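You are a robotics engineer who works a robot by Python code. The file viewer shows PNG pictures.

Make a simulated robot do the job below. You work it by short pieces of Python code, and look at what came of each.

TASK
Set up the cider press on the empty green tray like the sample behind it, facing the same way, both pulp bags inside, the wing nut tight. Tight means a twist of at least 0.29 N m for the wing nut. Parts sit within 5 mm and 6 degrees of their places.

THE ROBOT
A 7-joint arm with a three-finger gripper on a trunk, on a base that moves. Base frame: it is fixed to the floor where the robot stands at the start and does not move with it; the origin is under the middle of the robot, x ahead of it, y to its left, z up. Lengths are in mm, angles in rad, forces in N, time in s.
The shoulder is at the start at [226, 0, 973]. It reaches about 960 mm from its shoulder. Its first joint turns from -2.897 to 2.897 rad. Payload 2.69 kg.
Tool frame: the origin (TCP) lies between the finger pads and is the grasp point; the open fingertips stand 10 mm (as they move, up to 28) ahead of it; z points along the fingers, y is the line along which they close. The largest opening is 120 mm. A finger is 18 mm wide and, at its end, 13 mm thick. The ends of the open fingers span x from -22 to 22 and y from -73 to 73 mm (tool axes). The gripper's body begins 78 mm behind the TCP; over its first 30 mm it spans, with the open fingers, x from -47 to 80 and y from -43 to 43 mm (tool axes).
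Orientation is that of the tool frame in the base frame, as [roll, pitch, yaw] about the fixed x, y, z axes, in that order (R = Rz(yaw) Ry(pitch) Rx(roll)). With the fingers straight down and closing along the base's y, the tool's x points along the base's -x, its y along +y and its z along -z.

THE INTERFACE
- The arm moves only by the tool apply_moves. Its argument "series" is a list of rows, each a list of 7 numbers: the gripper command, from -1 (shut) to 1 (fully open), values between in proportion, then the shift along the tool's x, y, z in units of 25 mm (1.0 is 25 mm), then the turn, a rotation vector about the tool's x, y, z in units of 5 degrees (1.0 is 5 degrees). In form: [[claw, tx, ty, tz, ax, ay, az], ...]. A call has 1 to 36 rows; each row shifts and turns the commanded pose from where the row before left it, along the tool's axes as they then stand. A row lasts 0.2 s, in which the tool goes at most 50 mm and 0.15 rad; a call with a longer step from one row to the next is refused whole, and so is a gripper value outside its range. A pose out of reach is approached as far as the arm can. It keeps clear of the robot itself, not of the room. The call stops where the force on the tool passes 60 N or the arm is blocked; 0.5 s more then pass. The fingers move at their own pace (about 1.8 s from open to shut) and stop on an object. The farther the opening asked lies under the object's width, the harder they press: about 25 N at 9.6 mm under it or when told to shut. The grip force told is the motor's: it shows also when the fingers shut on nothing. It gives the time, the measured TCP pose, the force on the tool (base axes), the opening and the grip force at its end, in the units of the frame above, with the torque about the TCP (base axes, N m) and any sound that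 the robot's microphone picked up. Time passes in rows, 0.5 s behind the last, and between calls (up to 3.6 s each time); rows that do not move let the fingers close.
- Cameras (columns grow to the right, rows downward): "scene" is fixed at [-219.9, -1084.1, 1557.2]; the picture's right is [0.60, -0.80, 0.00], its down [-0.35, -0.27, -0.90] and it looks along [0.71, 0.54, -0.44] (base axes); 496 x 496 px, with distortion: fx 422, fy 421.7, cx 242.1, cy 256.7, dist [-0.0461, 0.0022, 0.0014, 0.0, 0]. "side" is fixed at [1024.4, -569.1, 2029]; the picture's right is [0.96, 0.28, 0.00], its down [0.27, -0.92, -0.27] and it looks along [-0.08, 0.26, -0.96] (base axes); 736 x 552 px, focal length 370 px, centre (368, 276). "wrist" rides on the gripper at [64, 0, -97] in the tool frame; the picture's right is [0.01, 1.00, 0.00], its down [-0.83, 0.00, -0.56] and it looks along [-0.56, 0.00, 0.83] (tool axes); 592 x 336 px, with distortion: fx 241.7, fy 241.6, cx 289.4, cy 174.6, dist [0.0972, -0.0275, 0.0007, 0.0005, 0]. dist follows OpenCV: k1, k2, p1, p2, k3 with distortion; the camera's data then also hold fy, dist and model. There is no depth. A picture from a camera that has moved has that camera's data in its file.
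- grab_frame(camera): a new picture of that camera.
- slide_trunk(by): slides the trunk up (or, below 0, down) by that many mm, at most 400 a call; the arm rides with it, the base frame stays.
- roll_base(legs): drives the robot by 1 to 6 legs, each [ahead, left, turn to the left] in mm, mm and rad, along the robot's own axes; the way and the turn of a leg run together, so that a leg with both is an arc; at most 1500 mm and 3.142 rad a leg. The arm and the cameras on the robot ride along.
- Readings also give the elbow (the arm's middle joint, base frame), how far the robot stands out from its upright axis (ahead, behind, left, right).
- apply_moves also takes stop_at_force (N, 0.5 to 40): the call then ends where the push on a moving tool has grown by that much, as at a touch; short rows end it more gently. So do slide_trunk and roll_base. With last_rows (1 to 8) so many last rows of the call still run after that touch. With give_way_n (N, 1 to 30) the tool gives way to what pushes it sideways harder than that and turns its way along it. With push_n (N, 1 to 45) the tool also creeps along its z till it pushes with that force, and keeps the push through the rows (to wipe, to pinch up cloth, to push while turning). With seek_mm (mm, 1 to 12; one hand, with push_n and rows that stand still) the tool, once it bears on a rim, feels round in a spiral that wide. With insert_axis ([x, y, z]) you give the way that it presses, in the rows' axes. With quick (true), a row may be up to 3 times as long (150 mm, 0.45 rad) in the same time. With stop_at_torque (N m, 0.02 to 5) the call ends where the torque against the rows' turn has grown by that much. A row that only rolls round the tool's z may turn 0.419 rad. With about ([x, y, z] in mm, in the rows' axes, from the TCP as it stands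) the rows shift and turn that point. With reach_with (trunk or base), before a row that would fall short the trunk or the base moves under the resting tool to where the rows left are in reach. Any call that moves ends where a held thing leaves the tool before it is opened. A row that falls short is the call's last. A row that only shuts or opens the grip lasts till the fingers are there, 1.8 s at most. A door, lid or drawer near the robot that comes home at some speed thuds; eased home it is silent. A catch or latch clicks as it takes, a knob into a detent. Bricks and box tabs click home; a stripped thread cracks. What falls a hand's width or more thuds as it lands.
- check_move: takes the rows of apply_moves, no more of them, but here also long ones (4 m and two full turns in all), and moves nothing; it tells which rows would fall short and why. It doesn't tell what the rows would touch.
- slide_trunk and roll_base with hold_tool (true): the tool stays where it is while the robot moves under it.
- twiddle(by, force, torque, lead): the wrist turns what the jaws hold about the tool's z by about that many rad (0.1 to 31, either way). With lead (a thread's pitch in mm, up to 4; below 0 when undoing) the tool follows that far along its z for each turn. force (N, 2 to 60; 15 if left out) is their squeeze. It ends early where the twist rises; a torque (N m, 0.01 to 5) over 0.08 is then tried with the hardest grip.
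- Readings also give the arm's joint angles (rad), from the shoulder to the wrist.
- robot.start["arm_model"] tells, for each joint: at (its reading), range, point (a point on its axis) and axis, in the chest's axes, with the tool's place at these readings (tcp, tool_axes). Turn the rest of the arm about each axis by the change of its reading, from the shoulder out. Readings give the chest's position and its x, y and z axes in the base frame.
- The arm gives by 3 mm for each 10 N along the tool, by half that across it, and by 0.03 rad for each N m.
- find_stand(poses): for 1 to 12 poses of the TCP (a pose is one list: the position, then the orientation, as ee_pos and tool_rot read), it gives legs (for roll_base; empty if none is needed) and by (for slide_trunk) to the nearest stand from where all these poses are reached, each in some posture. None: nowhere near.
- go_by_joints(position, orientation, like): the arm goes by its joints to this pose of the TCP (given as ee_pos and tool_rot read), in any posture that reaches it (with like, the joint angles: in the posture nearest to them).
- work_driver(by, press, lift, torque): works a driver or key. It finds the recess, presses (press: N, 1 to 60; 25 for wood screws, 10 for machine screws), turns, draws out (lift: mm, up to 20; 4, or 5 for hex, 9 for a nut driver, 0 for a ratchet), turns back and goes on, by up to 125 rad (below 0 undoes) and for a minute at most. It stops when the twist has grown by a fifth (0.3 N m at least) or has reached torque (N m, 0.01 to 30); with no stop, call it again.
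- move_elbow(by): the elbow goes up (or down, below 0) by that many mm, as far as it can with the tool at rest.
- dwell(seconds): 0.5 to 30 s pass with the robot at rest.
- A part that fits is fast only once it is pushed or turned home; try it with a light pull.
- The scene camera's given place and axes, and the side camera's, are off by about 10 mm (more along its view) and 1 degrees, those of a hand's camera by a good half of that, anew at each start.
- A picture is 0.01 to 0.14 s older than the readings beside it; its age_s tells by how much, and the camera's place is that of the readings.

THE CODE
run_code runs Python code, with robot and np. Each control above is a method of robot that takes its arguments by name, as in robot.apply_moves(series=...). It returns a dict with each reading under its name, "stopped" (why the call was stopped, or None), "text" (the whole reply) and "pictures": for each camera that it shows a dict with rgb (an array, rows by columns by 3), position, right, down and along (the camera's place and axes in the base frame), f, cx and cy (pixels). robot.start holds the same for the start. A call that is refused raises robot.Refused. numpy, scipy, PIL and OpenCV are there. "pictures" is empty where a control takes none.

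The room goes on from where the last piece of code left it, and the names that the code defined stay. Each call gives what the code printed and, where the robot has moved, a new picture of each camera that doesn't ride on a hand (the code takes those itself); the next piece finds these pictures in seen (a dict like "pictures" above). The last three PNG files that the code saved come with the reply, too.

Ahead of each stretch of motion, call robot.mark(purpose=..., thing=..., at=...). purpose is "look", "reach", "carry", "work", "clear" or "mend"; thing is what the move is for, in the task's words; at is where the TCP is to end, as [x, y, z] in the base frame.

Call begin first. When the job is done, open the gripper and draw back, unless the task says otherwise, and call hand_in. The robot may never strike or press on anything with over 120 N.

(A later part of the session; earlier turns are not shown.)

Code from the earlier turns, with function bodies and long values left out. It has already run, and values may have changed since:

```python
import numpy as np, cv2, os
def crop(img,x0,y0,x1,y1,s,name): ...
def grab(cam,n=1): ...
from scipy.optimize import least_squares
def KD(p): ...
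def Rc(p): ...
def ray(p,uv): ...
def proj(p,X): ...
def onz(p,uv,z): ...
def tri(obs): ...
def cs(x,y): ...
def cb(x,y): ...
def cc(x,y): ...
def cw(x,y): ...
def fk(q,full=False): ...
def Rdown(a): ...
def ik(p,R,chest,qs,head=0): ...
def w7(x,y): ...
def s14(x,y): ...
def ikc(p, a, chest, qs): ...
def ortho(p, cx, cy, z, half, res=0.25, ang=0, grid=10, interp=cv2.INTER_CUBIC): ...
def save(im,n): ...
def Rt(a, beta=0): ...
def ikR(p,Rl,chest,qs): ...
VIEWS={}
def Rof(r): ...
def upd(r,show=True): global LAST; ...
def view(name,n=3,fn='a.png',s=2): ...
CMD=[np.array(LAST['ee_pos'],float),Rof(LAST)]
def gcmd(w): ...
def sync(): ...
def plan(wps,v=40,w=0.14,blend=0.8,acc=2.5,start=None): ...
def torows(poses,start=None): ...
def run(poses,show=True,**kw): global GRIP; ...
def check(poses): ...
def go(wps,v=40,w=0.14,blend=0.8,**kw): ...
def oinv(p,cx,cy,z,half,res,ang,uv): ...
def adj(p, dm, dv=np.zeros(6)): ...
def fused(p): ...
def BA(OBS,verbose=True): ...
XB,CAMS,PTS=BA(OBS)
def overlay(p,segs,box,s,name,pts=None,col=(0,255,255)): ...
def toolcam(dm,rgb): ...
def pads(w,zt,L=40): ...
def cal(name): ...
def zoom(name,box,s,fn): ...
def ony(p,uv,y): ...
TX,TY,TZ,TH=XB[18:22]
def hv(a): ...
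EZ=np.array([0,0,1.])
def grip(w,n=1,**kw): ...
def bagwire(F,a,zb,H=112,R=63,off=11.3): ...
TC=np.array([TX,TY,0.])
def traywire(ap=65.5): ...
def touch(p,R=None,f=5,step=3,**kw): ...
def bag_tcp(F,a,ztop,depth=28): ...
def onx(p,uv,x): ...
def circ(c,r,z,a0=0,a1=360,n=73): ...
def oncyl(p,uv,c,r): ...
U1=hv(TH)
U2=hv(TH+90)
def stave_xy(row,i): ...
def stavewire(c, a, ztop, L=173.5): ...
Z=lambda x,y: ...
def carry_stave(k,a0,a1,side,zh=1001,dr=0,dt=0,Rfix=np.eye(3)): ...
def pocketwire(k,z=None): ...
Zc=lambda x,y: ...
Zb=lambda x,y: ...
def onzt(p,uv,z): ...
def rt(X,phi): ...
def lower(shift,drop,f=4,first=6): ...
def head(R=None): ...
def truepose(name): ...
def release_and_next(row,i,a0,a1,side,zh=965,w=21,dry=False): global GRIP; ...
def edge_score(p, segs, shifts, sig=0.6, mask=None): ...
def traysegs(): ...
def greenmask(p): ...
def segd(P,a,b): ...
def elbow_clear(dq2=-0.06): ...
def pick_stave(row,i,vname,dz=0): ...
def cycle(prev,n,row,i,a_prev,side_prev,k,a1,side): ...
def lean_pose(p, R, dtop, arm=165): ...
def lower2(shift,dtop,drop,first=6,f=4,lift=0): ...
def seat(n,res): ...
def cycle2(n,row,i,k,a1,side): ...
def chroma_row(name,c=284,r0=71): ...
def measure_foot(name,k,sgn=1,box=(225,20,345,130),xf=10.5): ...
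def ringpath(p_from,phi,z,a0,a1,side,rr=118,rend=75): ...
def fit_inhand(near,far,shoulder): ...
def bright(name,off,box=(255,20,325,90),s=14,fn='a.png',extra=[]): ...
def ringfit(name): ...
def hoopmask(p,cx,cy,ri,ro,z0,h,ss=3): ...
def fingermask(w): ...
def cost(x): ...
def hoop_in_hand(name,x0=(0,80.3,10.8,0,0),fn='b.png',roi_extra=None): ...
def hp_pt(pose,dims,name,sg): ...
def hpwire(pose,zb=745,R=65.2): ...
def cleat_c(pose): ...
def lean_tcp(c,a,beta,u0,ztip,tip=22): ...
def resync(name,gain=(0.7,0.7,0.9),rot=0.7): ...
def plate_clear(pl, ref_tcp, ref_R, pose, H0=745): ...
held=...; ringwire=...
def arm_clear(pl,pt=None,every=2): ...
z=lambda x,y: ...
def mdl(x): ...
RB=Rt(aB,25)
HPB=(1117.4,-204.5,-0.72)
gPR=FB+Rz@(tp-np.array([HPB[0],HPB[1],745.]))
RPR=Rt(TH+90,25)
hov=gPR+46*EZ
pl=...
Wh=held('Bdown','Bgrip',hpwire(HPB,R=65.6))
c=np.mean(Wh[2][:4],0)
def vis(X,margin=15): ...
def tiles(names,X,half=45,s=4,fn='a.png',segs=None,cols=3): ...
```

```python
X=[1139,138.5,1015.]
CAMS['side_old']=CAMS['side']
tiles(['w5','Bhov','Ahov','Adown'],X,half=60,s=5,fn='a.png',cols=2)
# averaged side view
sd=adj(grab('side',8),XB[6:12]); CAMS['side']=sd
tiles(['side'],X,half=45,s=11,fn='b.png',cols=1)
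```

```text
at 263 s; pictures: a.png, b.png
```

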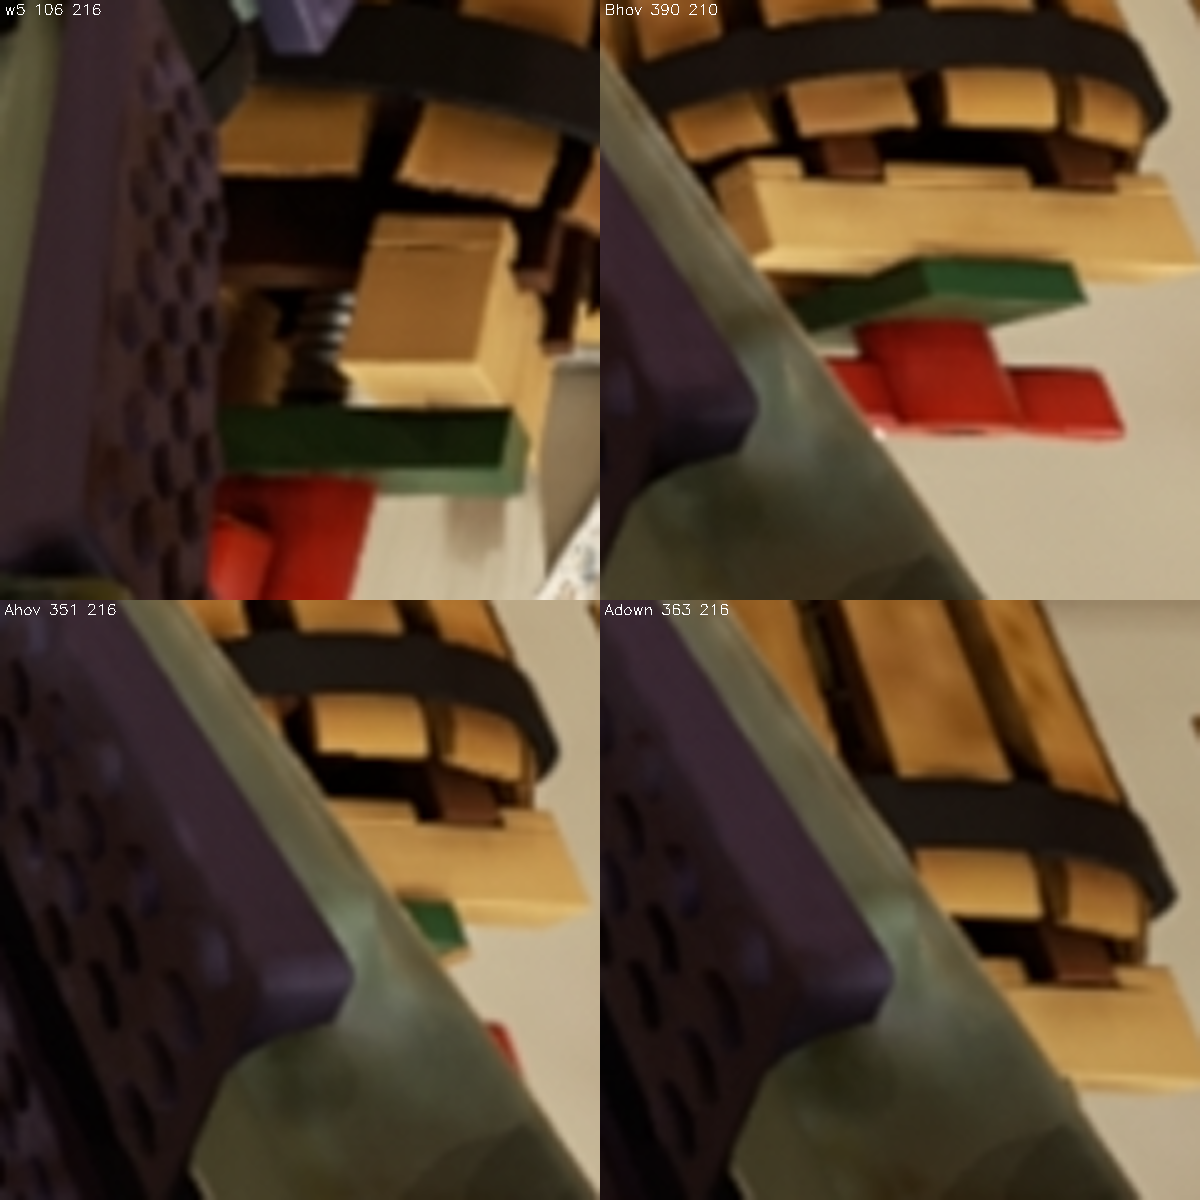

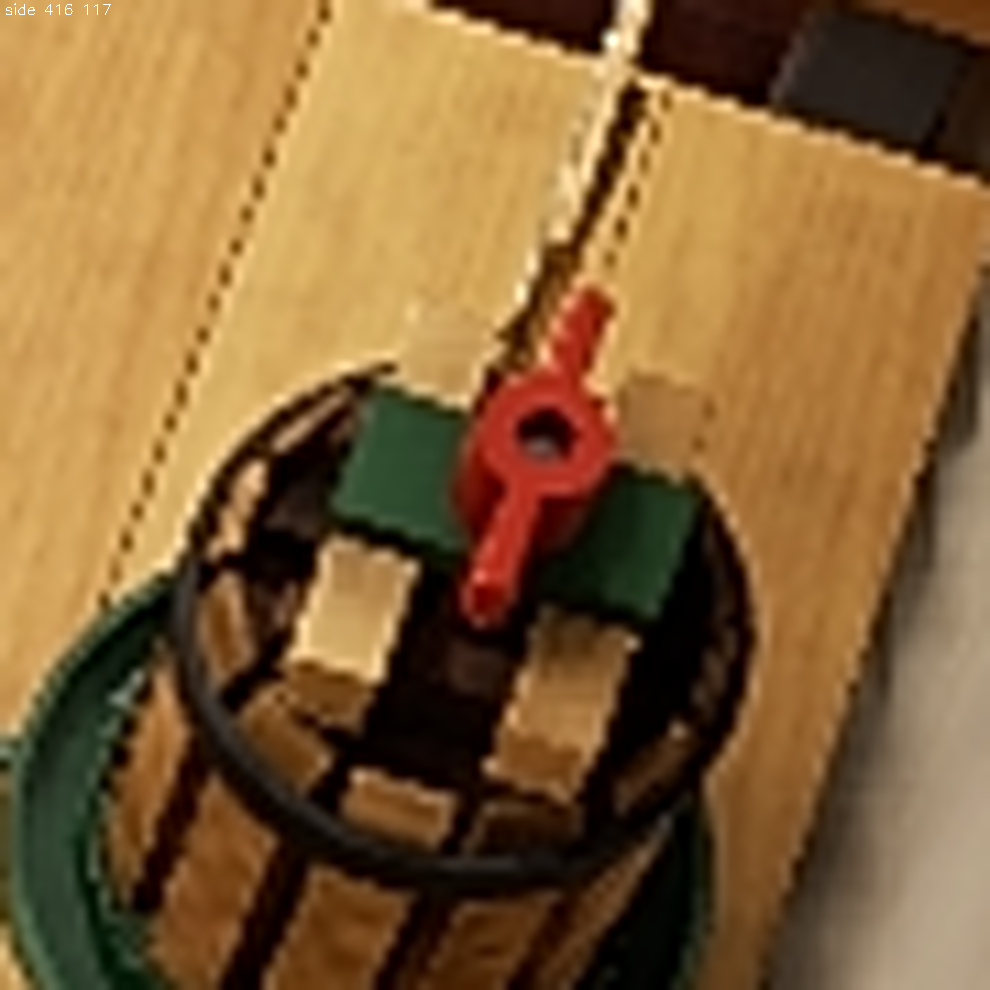

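```python
def zz_(x0,y0,s,ox=0,oy=0): return lambda x,y:[x0+(x-ox+.5)/s-.5,y0+(y-oy+.5)/s-.5]
zs_=zz_(416,117,11); zw=zz_(106,216,5); zb2=zz_(390,210,5,600)
# (camera, pixel, kind, which block/sign u, side u, side v, top?)
O=[('side',zs_(288,655),'b',-1,-1,-1,1),('side',zs_(380,683),'b',-1,1,-1,1),('side',zs_(500,737),'b',1,-1,-1,1),('side',zs_(592,765),'b',1,1,-1,1),
('side',zs_(415,297),'b',-1,-1,1,1),('side',zs_(632,372),'b',1,-1,1,1),('side',zs_(712,397),'b',1,1,1,1),
('side',zs_(372,385),'g',0,-1,1,1),('side',zs_(330,510),'g',0,-1,-1,1),('side',zs_(655,612),'g',0,1,-1,1),('side',zs_(700,487),'g',0,1,1,1),
('w5',zw(342,362),'b',-1,1,-1,1),('w5',zw(477,363),'b',-1,-1,-1,1),('w5',zw(375,213),'b',-1,1,-1,0),('w5',zw(510,215),'b',-1,-1,-1,0),
('w5',zw(508,410),'g',0,-1,-1,0),('w5',zw(502,468),'g',0,-1,-1,1),('w5',zw(522,495),'g',0,-1,1,1),
('Bhov',zb2(773,255),'b',-1,-1,-1,1),('Bhov',zb2(748,160),'b',-1,-1,-1,0),('Bhov',zb2(1163,175),'b',-1,-1,1,0),('Bhov',zb2(752,268),'b',-1,1,-1,1),('Bhov',zb2(715,178),'b',-1,1,-1,0),
('Bhov',zb2(922,257),'g',0,-1,-1,0),('Bhov',zb2(1072,263),'g',0,-1,1,0),('Bhov',zb2(932,297),'g',0,-1,-1,1),('Bhov',zb2(1087,300),'g',0,-1,1,1)]
cm={'side':CAMS['side'],'w5':cal('w5'),'Bhov':cal('Bhov')}
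def f(x):
    cx,cy,th,ub,bw,bl,z0,z1,gl,gw,gt=x[:11]; out=[]
    offs={'side':x[11:13],'w5':x[13:15],'Bhov':x[15:17]}
    for c,u,k,b,su,sv,t in O:
        if k=='b': X=np.array([cx,cy,0])+(b*ub+su*bw)*hv(th)+sv*bl*hv(th+90)+EZ*(z1 if t else z0)
        else: X=np.array([cx,cy,0])+su*gl*hv(th)+sv*gw*hv(th+90)+EZ*(z1+gt*t)
        out+=list(proj(cm[c],X[None])[0]+offs[c]-u)
    return np.r_[out,x[11:]*0.6]
s=least_squares(f,[1139,138.5,TH,31,12,61,985,1010,46,22,10,0,0,0,0,0,0]); 
print(dict(zip('cx cy th ub bw bl z0 z1 gl gw gt'.split(),np.round(s.x,1))),s.x[11:]); print(np.round(s.fun,1))
print(np.sqrt(np.diag(np.linalg.inv(s.jac.T@s.jac)))*0.5)
tiles(['Bpre','Bgrip','Bhov','Bdown'],[940,-290,760.],half=75,s=4,fn='a.png',cols=2)
```

```text
{'cx': np.float64(1140.2), 'cy': np.float64(140.1), 'th': np.float64(-4.6), 'ub': np.float64(32.1), 'bw': np.float64(12.5), 'bl': np.float64(62.1), 'z0': np.float64(980.5), 'z1': np.float64(1008.9), 'gl': np.float64(47.1), 'gw': np.float64(21.5), 'gt': np.float64(11.6)} [-0.53  0.59 -0.14 -0.09  1.05  0.98]
[-0.   0.1 -0.6  0.2  0.7 -0.7  0.1 -0.6  0.1  0.2 -0.2 -0.3  0.1 -0.1  0.3  0.1  0.1  0.1 -0.1  0.5 -0.4  0.4 -0.7  0.7 -0.3  0.7  1.2 -0.1 -0.4
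  0.2  0.8 -0.9 -0.4 -0.2 -0.2 -0.3  0.9 -0.6  0.5 -0.2  0.2 -0.2 -2.3  0.1  0.3  0.4 -0.4 -0.2 -0.2 -0.2  0.5 -0.   0.2  0.7 -0.3  0.4 -0.1 -0.1
  0.6  0.6]
[1.08 1.37 0.33 0.49 0.22 0.38 0.88 0.74 0.52 0.34 0.34 0.39 0.32 0.75 0.69 0.71 0.47]
at 263 s; pictures: a.png
```

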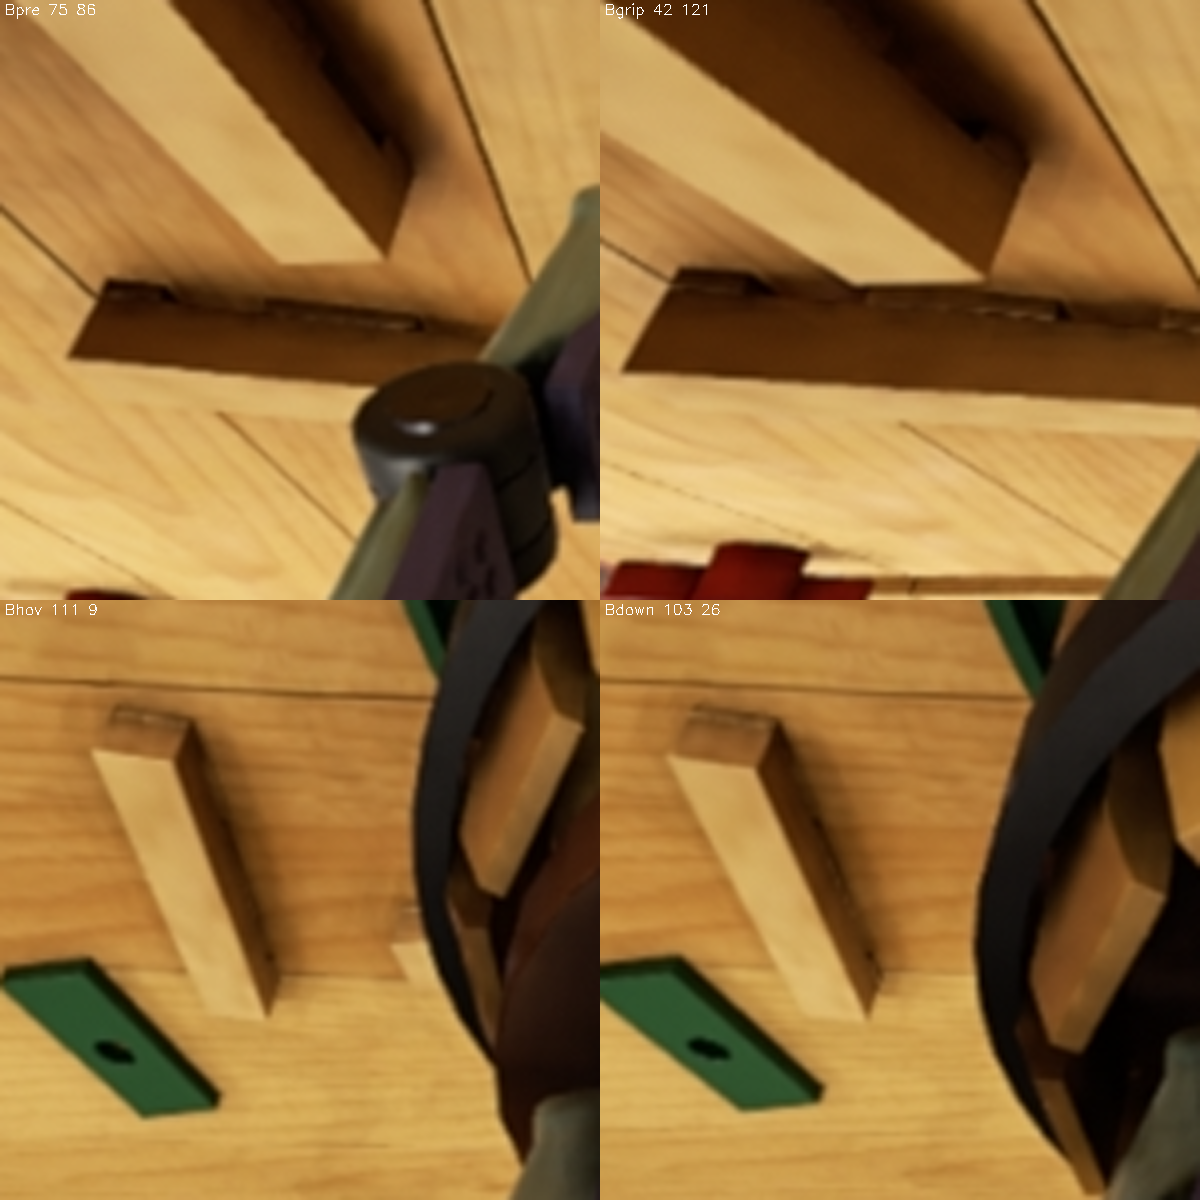

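```python
t1=zz_(75,86,4); t2=zz_(42,121,4,600); t3=zz_(111,9,4,0,600); t4=zz_(103,26,4,600,600)
def boxpt(x,sl,sw,t,dims): return np.array([x[0],x[1],745.])+sl*dims[0]*hv(x[2])+sw*dims[1]*hv(x[2]+90)+EZ*dims[2]*t
def boxwire(x,dims,zb=745):
    o=[]; d=np.array([0,0,zb-745.])
    for t in (0,1): o.append([boxpt(x,a,b,t,dims)+d for a,b in[(1,1),(1,-1),(-1,-1),(-1,1),(1,1)]])
    for a,b in[(1,1),(1,-1),(-1,-1),(-1,1)]: o.append([boxpt(x,a,b,0,dims)+d,boxpt(x,a,b,1,dims)+d])
    return o
def boxfit(O,x0,dims,freed=()):
    freed=list(freed)
    def f(y):
        d=np.array(dims,float); d[freed]=y[3:]
        return np.concatenate([proj(cal(c),boxpt(y,sl,sw,t,d)[None])[0]-u for c,u,sl,sw,t in O])
    s=least_squares(f,list(x0)+[dims[i] for i in freed]); print(np.round(s.x,2),np.round(s.fun,1)); return s.x
BD=[62.1,12.5,28.4]
# block 1: long axis heading ~95 (sl=+1 toward +y; sw=+1 toward -x)
O1=[('Bpre',t1(277,265),-1,1,1),('Bpre',t1(386,260),-1,-1,1),('Bpre',t1(413,173),-1,-1,0),('Bgrip',t2(852,287),-1,1,1),('Bgrip',t2(988,280),-1,-1,1),('Bgrip',t2(1031,158),-1,-1,0),('Bpre',cw(8,14),1,1,1)]
K1=boxfit(O1,[965,-195,95],BD)
O2=[('Bpre',t1(67,357),-1,1,1),('Bpre',t1(107,279),-1,1,0),('Bgrip',t2(621,372),-1,1,1),('Bgrip',t2(679,268),-1,1,0),('Bhov',t3(93,749),-1,-1,1),('Bhov',t3(174,758),-1,1,1),('Bhov',t3(116,705),-1,-1,0),('Bhov',t3(192,717),-1,1,0),('Bhov',t3(267,1018),1,1,1),('Bhov',t3(279,982),1,1,0)]
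K2=boxfit(O2,[930,-329,-11],BD); boxfit(O2,[930,-329,-11],BD,(0,1,2))
GD=[47.1,21.5,11.6]
O3=[('Bhov',t3(4,972),-1,-1,1),('Bhov',t3(83,970),-1,1,1),('Bhov',t3(90,958),-1,1,0),('Bhov',t3(215,1108),1,1,1),('Bhov',t3(144,1118),1,-1,1),('Bpre',cw(560,420),1,-1,1),('Bpre',cw(555,388),1,1,0),('Bpre',cw(555,400),1,1,1)]
GP=boxfit(O3,[1027,-425,7],GD)
W_=boxwire(K1,BD)+boxwire(K2,BD)+boxwire(GP,GD)
overlay(cal('Bpre'),W_,(0,0,300,230),4,'a.png')
overlay(CAMS['side'],W_,(320,235,420,360),8,'b.png')
```

```text
[ 966.25 -192.59   91.95] [ 0.9  0.9  0.6  2.   1.   0.9 -0.7  0.6 -0.7  2.   0.2  1.6 -0.5 -2. ]
[ 932.51 -329.21  -12.9 ] [-1.1  2.5 -0.3  0.7 -2.3  2.4 -0.8  0.5 -0.5  1.6 -0.7  2.8  0.2  0.6  0.3  1.  -0.7  2.4 -0.1  0.4]
[ 931.61 -328.83  -12.33   61.3    12.4    25.06] [ 0.2  0.  -0.3  0.9 -0.3 -0.9 -0.8  0.7  0.   0.1 -0.5  1.1 -0.1  0.5 -0.1  0.8 -0.2  0.4  0.  -0.3]
[1027.04 -423.72    5.3 ] [-1.5  3.3  0.9  1.5  1.3  0.   0.4  0.9 -0.7  0.1 -0.6  1.2 -1.4 -0.5 -1.7  0.4]
at 263 s; pictures: a.png, b.png
```

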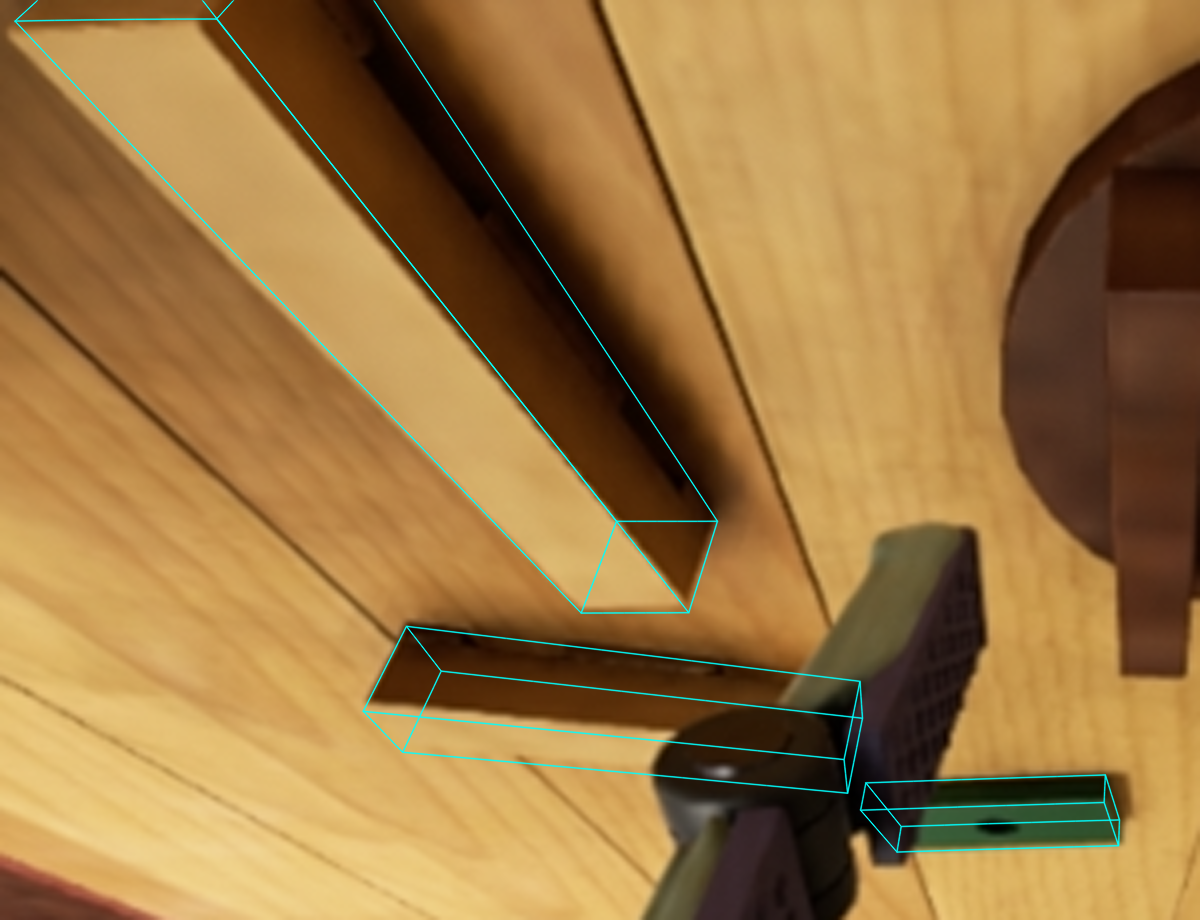

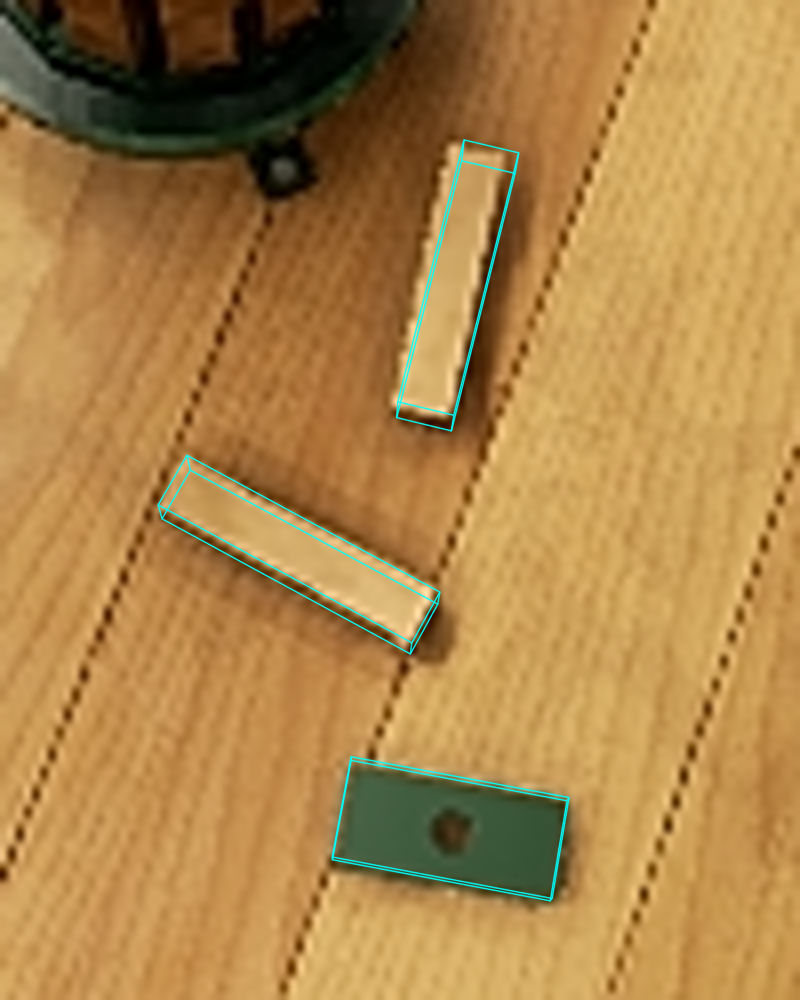

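```python
_cal=cal
def calx(n): return CAMS[n] if n in('side','scene') else _cal(n)
def boxfit(O,x0,dims,freed=(),zfree=False):
    freed=list(freed)
    def f(y):
        d=np.array(dims,float); d[freed]=y[3:3+len(freed)]; dz=y[-1] if zfree else 0
        return np.concatenate([proj(calx(c),boxpt(y,sl,sw,t,d)[None]+dz*EZ)[0]-u for c,u,sl,sw,t in O])
    s=least_squares(f,list(x0)+[dims[i] for i in freed]+([0] if zfree else [])); print(np.round(s.x,2),np.round(s.fun,1)); return s.x
ts=zz_(320,235,8); tb_=zz_(0,0,4)
O1b=O1[:-1]+[('Bpre',tb_(9,33),1,1,1),('Bpre',tb_(202,23),1,-1,1),('side',ts(450,143),1,1,1),('side',ts(503,153),1,-1,1),('side',ts(392,408),-1,1,1),('side',ts(447,420),-1,-1,1)]
x=boxfit(O1b,[965,-195,95],BD,(0,1,2)); x=boxfit(O1b,[965,-195,95],BD,(0,1,2),True)
x2=boxfit(O2,[930,-329,-11],BD,(0,1,2),True)
```

```text
[ 964.29 -193.35   93.56   61.13   12.64   26.99] [ 1.  -0.3  0.5  0.4  0.6  0.5 -0.4 -1.  -0.8 -0.  -0.4  1.2 -0.4 -0.   0.   0.4  0.5 -0.   0.8  0.2  0.5 -0.8  0.8 -0.7]
[ 962.79 -194.9    93.24   62.03   12.69   28.45   -2.78] [ 0.7  0.1  0.1  0.9  0.5  0.1 -0.1 -1.1 -0.7 -0.1  0.1  0.1 -0.3 -0.3  0.1  0.5  0.1  0.1  0.4  0.4 -0.2 -0.2  0.1 -0.1]
[ 931.8  -328.96  -12.26   61.62   12.3    26.08   -1.11] [ 0.2  0.1  0.   0.3 -0.3 -0.9 -0.3 -0.2 -0.  -0.  -0.7  0.9  0.1 -0.  -0.2  0.2 -0.1  0.5  0.2 -0.5]
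at 263 s; pictures: none, as the robot has not moved
```

```python
BD=[61.7,12.5,27.0]; K1=np.array([963.6,-194,93.4]); K2=np.array([931.7,-328.9,-12.3])
def blk_tcp(K,off,a): return np.array([K[0],K[1],776.])+off*hv(a+90)
a1=K1[2]-90; g1=blk_tcp(K1,22,a1); R1=Rt(a1,0)
p0=CMD[0].copy(); R0=CMD[1].copy(); pc_=p0-R0[:,2]*60-6*U2
wps=[(p0-R0[:,2]*35,R0,None,20),(pc_,R0,None,35),(np.array([830,-190,1050.]),Rt(58,16),36),(np.array([945,-190,960.]),Rt(12,3),50),(g1+65*EZ,R1,50,30)]
pl=plan(wps); o,q=arm_clear(pl+[(g1,R1,0)])
for x in o: print(x)
print(check(pl)); print([np.round(rt(p_,TH)).tolist() for p_,_,_ in pl])
```

```text
(211, [577, -437, 1146], [676, -95, 1210], np.float64(0.0))
(243, [567, -435, 1160], [662, -95, 1239], np.float64(0.0))
(255, [552, -435, 1172], [690, -115, 1266], np.float64(0.0))
(247, [558, -431, 1176], [758, -146, 1274], np.float64(0.0))
(232, [587, -421, 1170], [818, -157, 1257], np.float64(0.0))
(220, [619, -409, 1158], [874, -163, 1231], np.float64(0.0))
(219, [647, -395, 1144], [927, -174, 1203], np.float64(0.0))
(201, [662, -393, 1120], [950, -176, 1154], np.float64(0.0))
(183, [672, -393, 1092], [959, -173, 1099], np.float64(0.0))
(179, [675, -392, 1081], [962, -172, 1076], np.float64(0.0))
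(177, [679, -394, 1048], [962, -172, 1011], np.float64(0.0))
every row is in reach
[[-23.0, -33.0, 997.0], [-28.0, -33.0, 1007.0], [-37.0, -34.0, 1026.0], [-38.0, -44.0, 1043.0], [-20.0, -63.0, 1048.0], [3.0, -83.0, 1049.0], [26.0, -103.0, 1049.0], [47.0, -112.0, 1042.0], [66.0, -111.0, 1027.0], [85.0, -110.0, 1013.0], [104.0, -108.0, 998.0], [123.0, -107.0, 983.0], [141.0, -105.0, 968.0], [153.0, -102.0, 947.0], [158.0, -98.0, 919.0], [161.0, -93.0, 890.0], [165.0, -89.0, 863.0], [167.0, -86.0, 847.0], [168.0, -85.0, 841.0]]
at 263 s; pictures: scene, side
```

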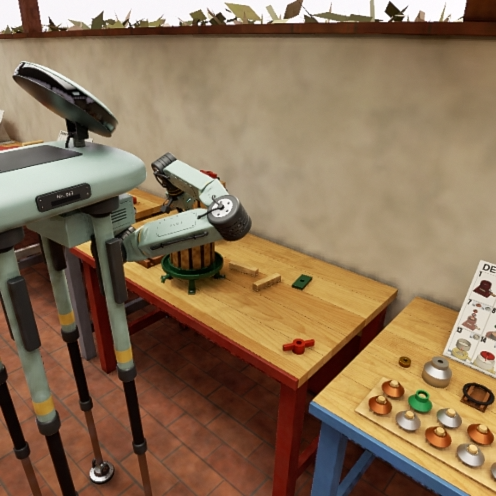

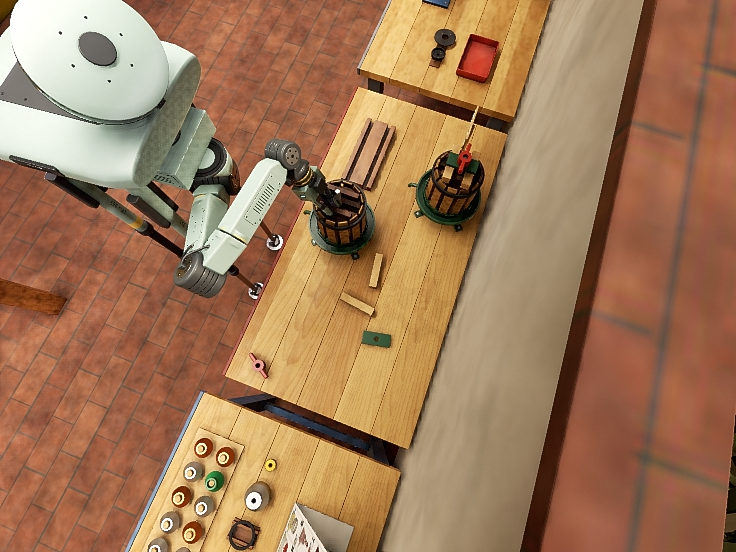

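```python
robot.mark(purpose='clear',thing='half plate',at=pc_.tolist())
ps=[(p0,R0,gcmd(21.5))]; GRIP=gcmd(21.5)
ps+=plan(wps[:2])
run(ps)
view('Brel',3,'b.png')
robot.mark(purpose='reach',thing='block',at=g1.tolist())
run(plan(wps[2:]))
view('K1pre',3,'a.png'); print(elbow_clear(0))
overlay(cal('K1pre'),boxwire(K1,BD),(200,0,400,260),4,'c.png')
```

```text
t 264.6 pos [751.3, -107.8, 1046.8] head 85.1 zaxis [0.418, -0.042, -0.907] F [-0.1, 0.7, 0.3] M [-0.05, -0.01, 0.01] w 21.7 gf 0.0 stop None
   q [1.281, 1.902, -0.794, 2.429, -1.192, 1.7, -1.756] elbow [560.5, -435.4, 1169.1] chest [338.1, -124.7, 1026.4]
   err [-0.32  0.42 -0.91] rot err deg [-0.13  0.3   0.1 ]
   NOTE ["joints allow a turn about the tool's z of: [0.698, -1.222]"]
t 268.4 pos [960.6, -171.3, 839.0] head 3.4 zaxis [-0.004, -0.0, -1.0] F [-0.3, 0.8, 0.0] M [0.0, 0.0, 0.01] w 49.6 gf 0.1 stop None
   q [0.955, 1.766, -1.621, 1.707, -1.382, 1.497, -0.883] elbow [674.6, -388.9, 1094.4] chest [338.0, -124.8, 1026.4]
   err [-1.7   0.74 -2.  ] rot err deg [-0.01  0.21 -0.01]
   NOTE ["joints allow a turn about the tool's z of: [4.014, -2.094]"]
180.6189209406157
at 268 s; pictures: scene, side, b.png, a.png, c.png
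```

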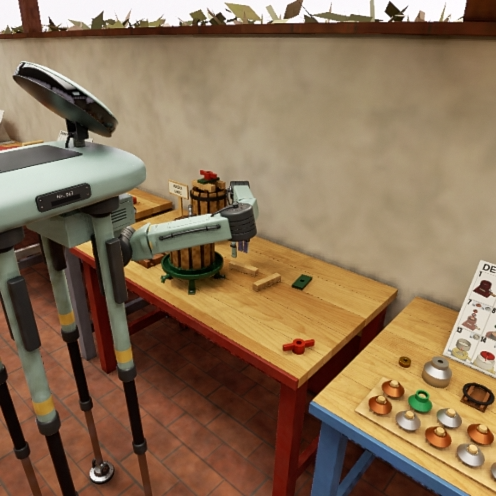

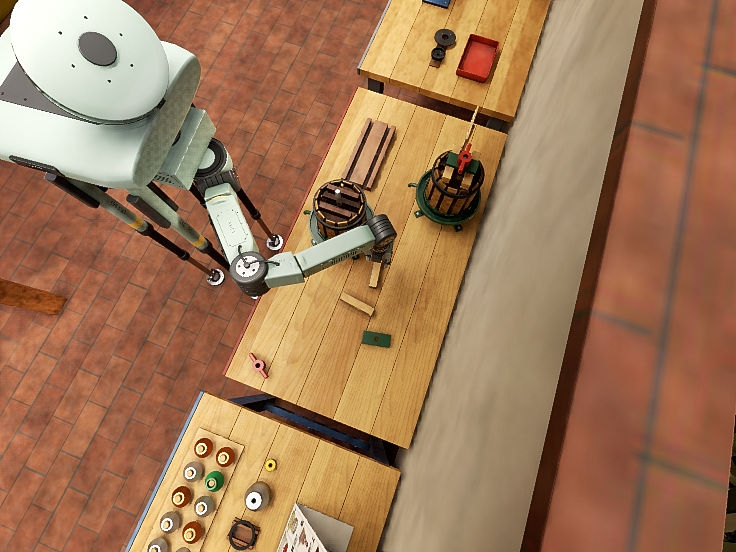

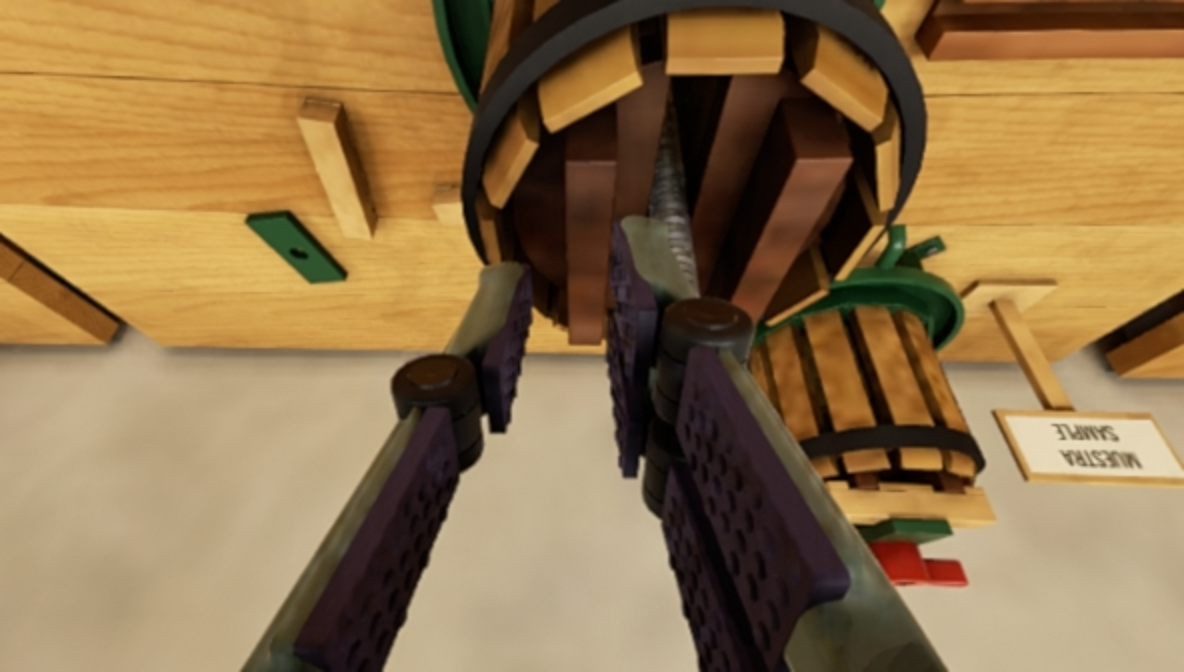

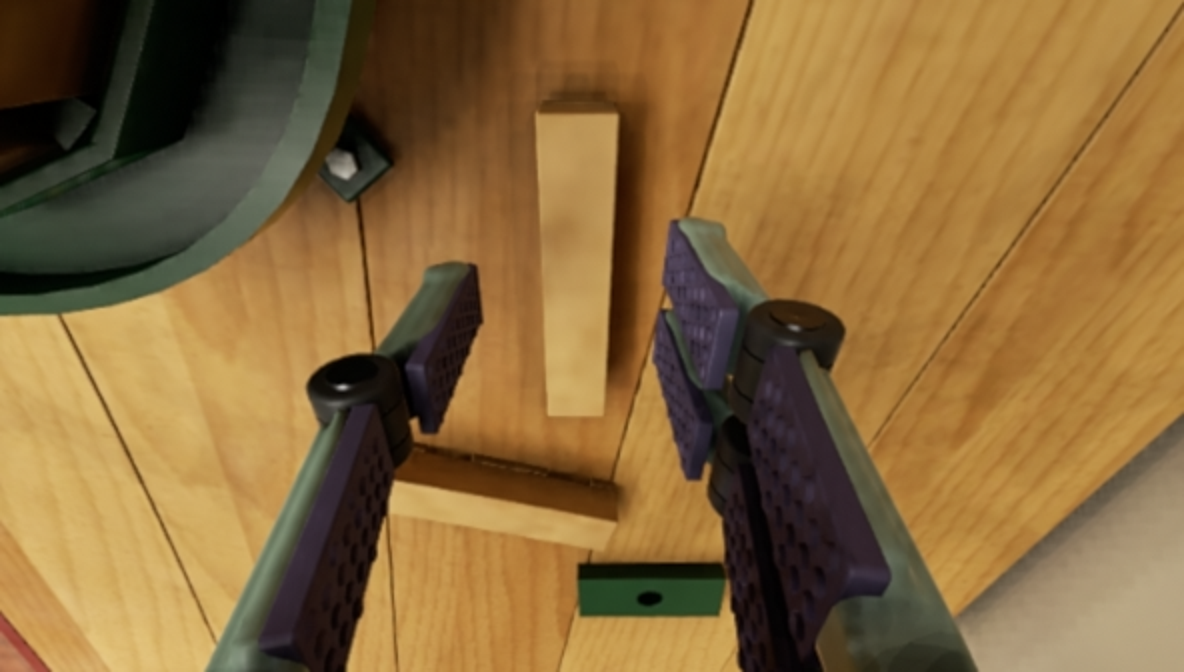

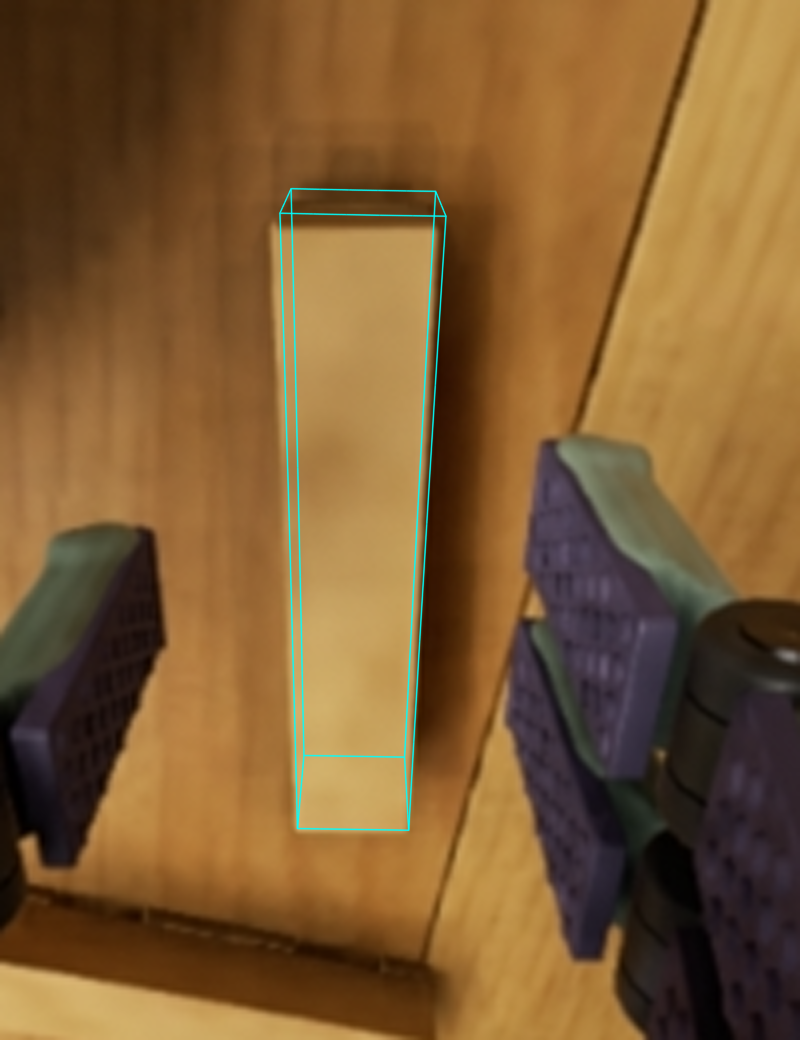

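```python
tk=zz_(200,0,4)
Oa=[('K1pre',tk(272,225),1,1,1),('K1pre',tk(439,227),1,-1,1),('K1pre',tk(296,832),-1,1,1),('K1pre',tk(408,832),-1,-1,1)]
x=boxfit(Oa,K1,BD); x=boxfit(Oa,K1,BD,(0,1)); x=boxfit(Oa+O1b,K1,BD,(0,1,2)); x=boxfit(Oa+O1b,K1,BD,(0,1,2),True)
FA=TC+10.6*U2; FB=TC-10.6*U2
W_=hpwire((FA[0],FA[1],TH-90),zb=941,R=65.6)[2:]+hpwire((FB[0],FB[1],TH+90),zb=941,R=65.6)[2:]
overlay(cal('Brel'),W_+ringwire(),(230,0,470,190),5,'a.png')
```

```text
[ 963.12 -195.5    93.82] [ 0.2 -0.2 -0.3 -0.3  0.2  0.3 -0.2  0.6]
[ 963.1  -195.28   93.82   61.37   12.65] [ 0.   0.  -0.  -0.  -0.  -0.1  0.   0.1]
[ 963.1  -194.64   93.75   61.38   12.77   26.13] [ 0.1 -1.5  0.3 -1.5 -0.2 -1.3  0.1 -1.   0.9 -0.   0.5  0.6  0.3  1.5 -0.1 -1.1 -0.5 -0.1 -0.5  2.2 -0.4  1.4 -0.1  1.6  0.   0.2  0.4  0.4  0.1
 -0.4  0.4 -0.4]
[ 962.72 -195.16   93.52   61.8    12.71   28.38   -2.66] [-0.1 -1.5 -0.1 -1.3 -0.8 -0.9 -0.7 -0.5  1.   0.2  0.3  0.9  0.7  0.1  0.2 -1.  -0.5 -0.   0.3  0.2 -0.1  1.   0.1  1.5 -0.   0.2  0.3  0.5 -0.1
 -0.1  0.2 -0.1]
at 268 s; pictures: a.png
```

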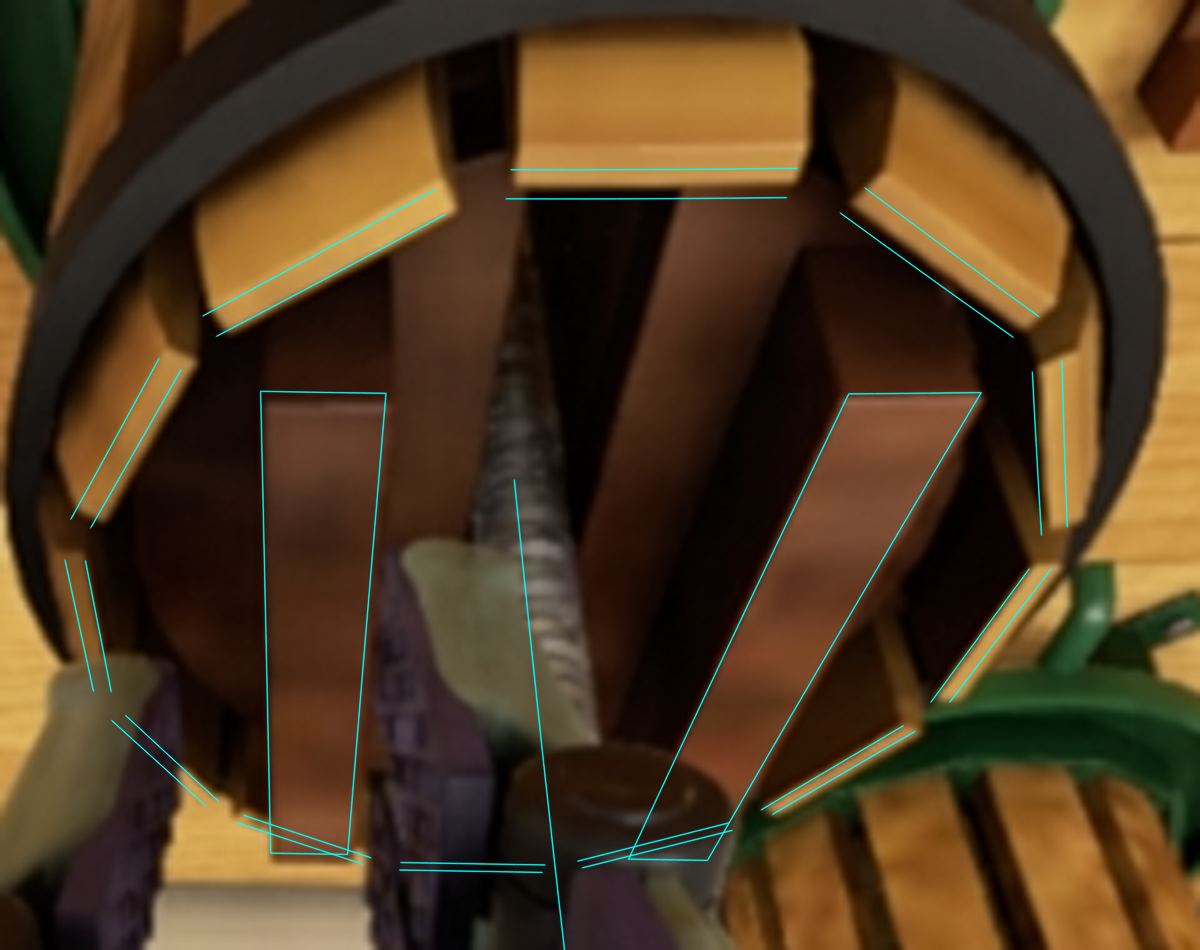

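```python
K1=np.array([963.1,-195.3,93.8]); BD=[61.5,12.6,27.0]
a1=K1[2]-90; g1=blk_tcp(K1,23,a1); R1=Rt(a1,0)
tp,tR=truepose('K1pre'); e=(tp-CMD[0])*0.6; print(e)
pl=plan([(g1-e+25*EZ,R1,42,25),(g1-e,R1,37,14)])
pl.append((pl[-1][0],pl[-1][1],-1.0))
run(pl)
view('K1grip',3,'a.png'); print(truepose('K1grip')[0]-g1)
overlay(cal('K1grip'),boxwire(K1,BD),(190,0,390,280),4,'b.png')
```

```text
[-1.26 -0.35 -1.47]
t 270.7 pos [960.8, -172.7, 774.1] head 3.7 zaxis [-0.007, -0.001, -1.0] F [0.3, -0.3, -0.1] M [0.0, -0.01, 0.01] w 26.0 gf 23.9 stop None
   q [0.941, 1.686, -1.716, 1.712, -1.473, 1.415, -0.874] elbow [684.3, -393.6, 1062.5] chest [338.1, -124.7, 1026.4]
   err [-2.03 -0.7  -3.37] rot err deg [-0.08  0.37 -0.12]
   NOTE ["joints allow a turn about the tool's z of: [4.014, -2.094]"]
[-1.73  0.08 -1.86]
at 271 s; pictures: scene, side, a.png, b.png
```

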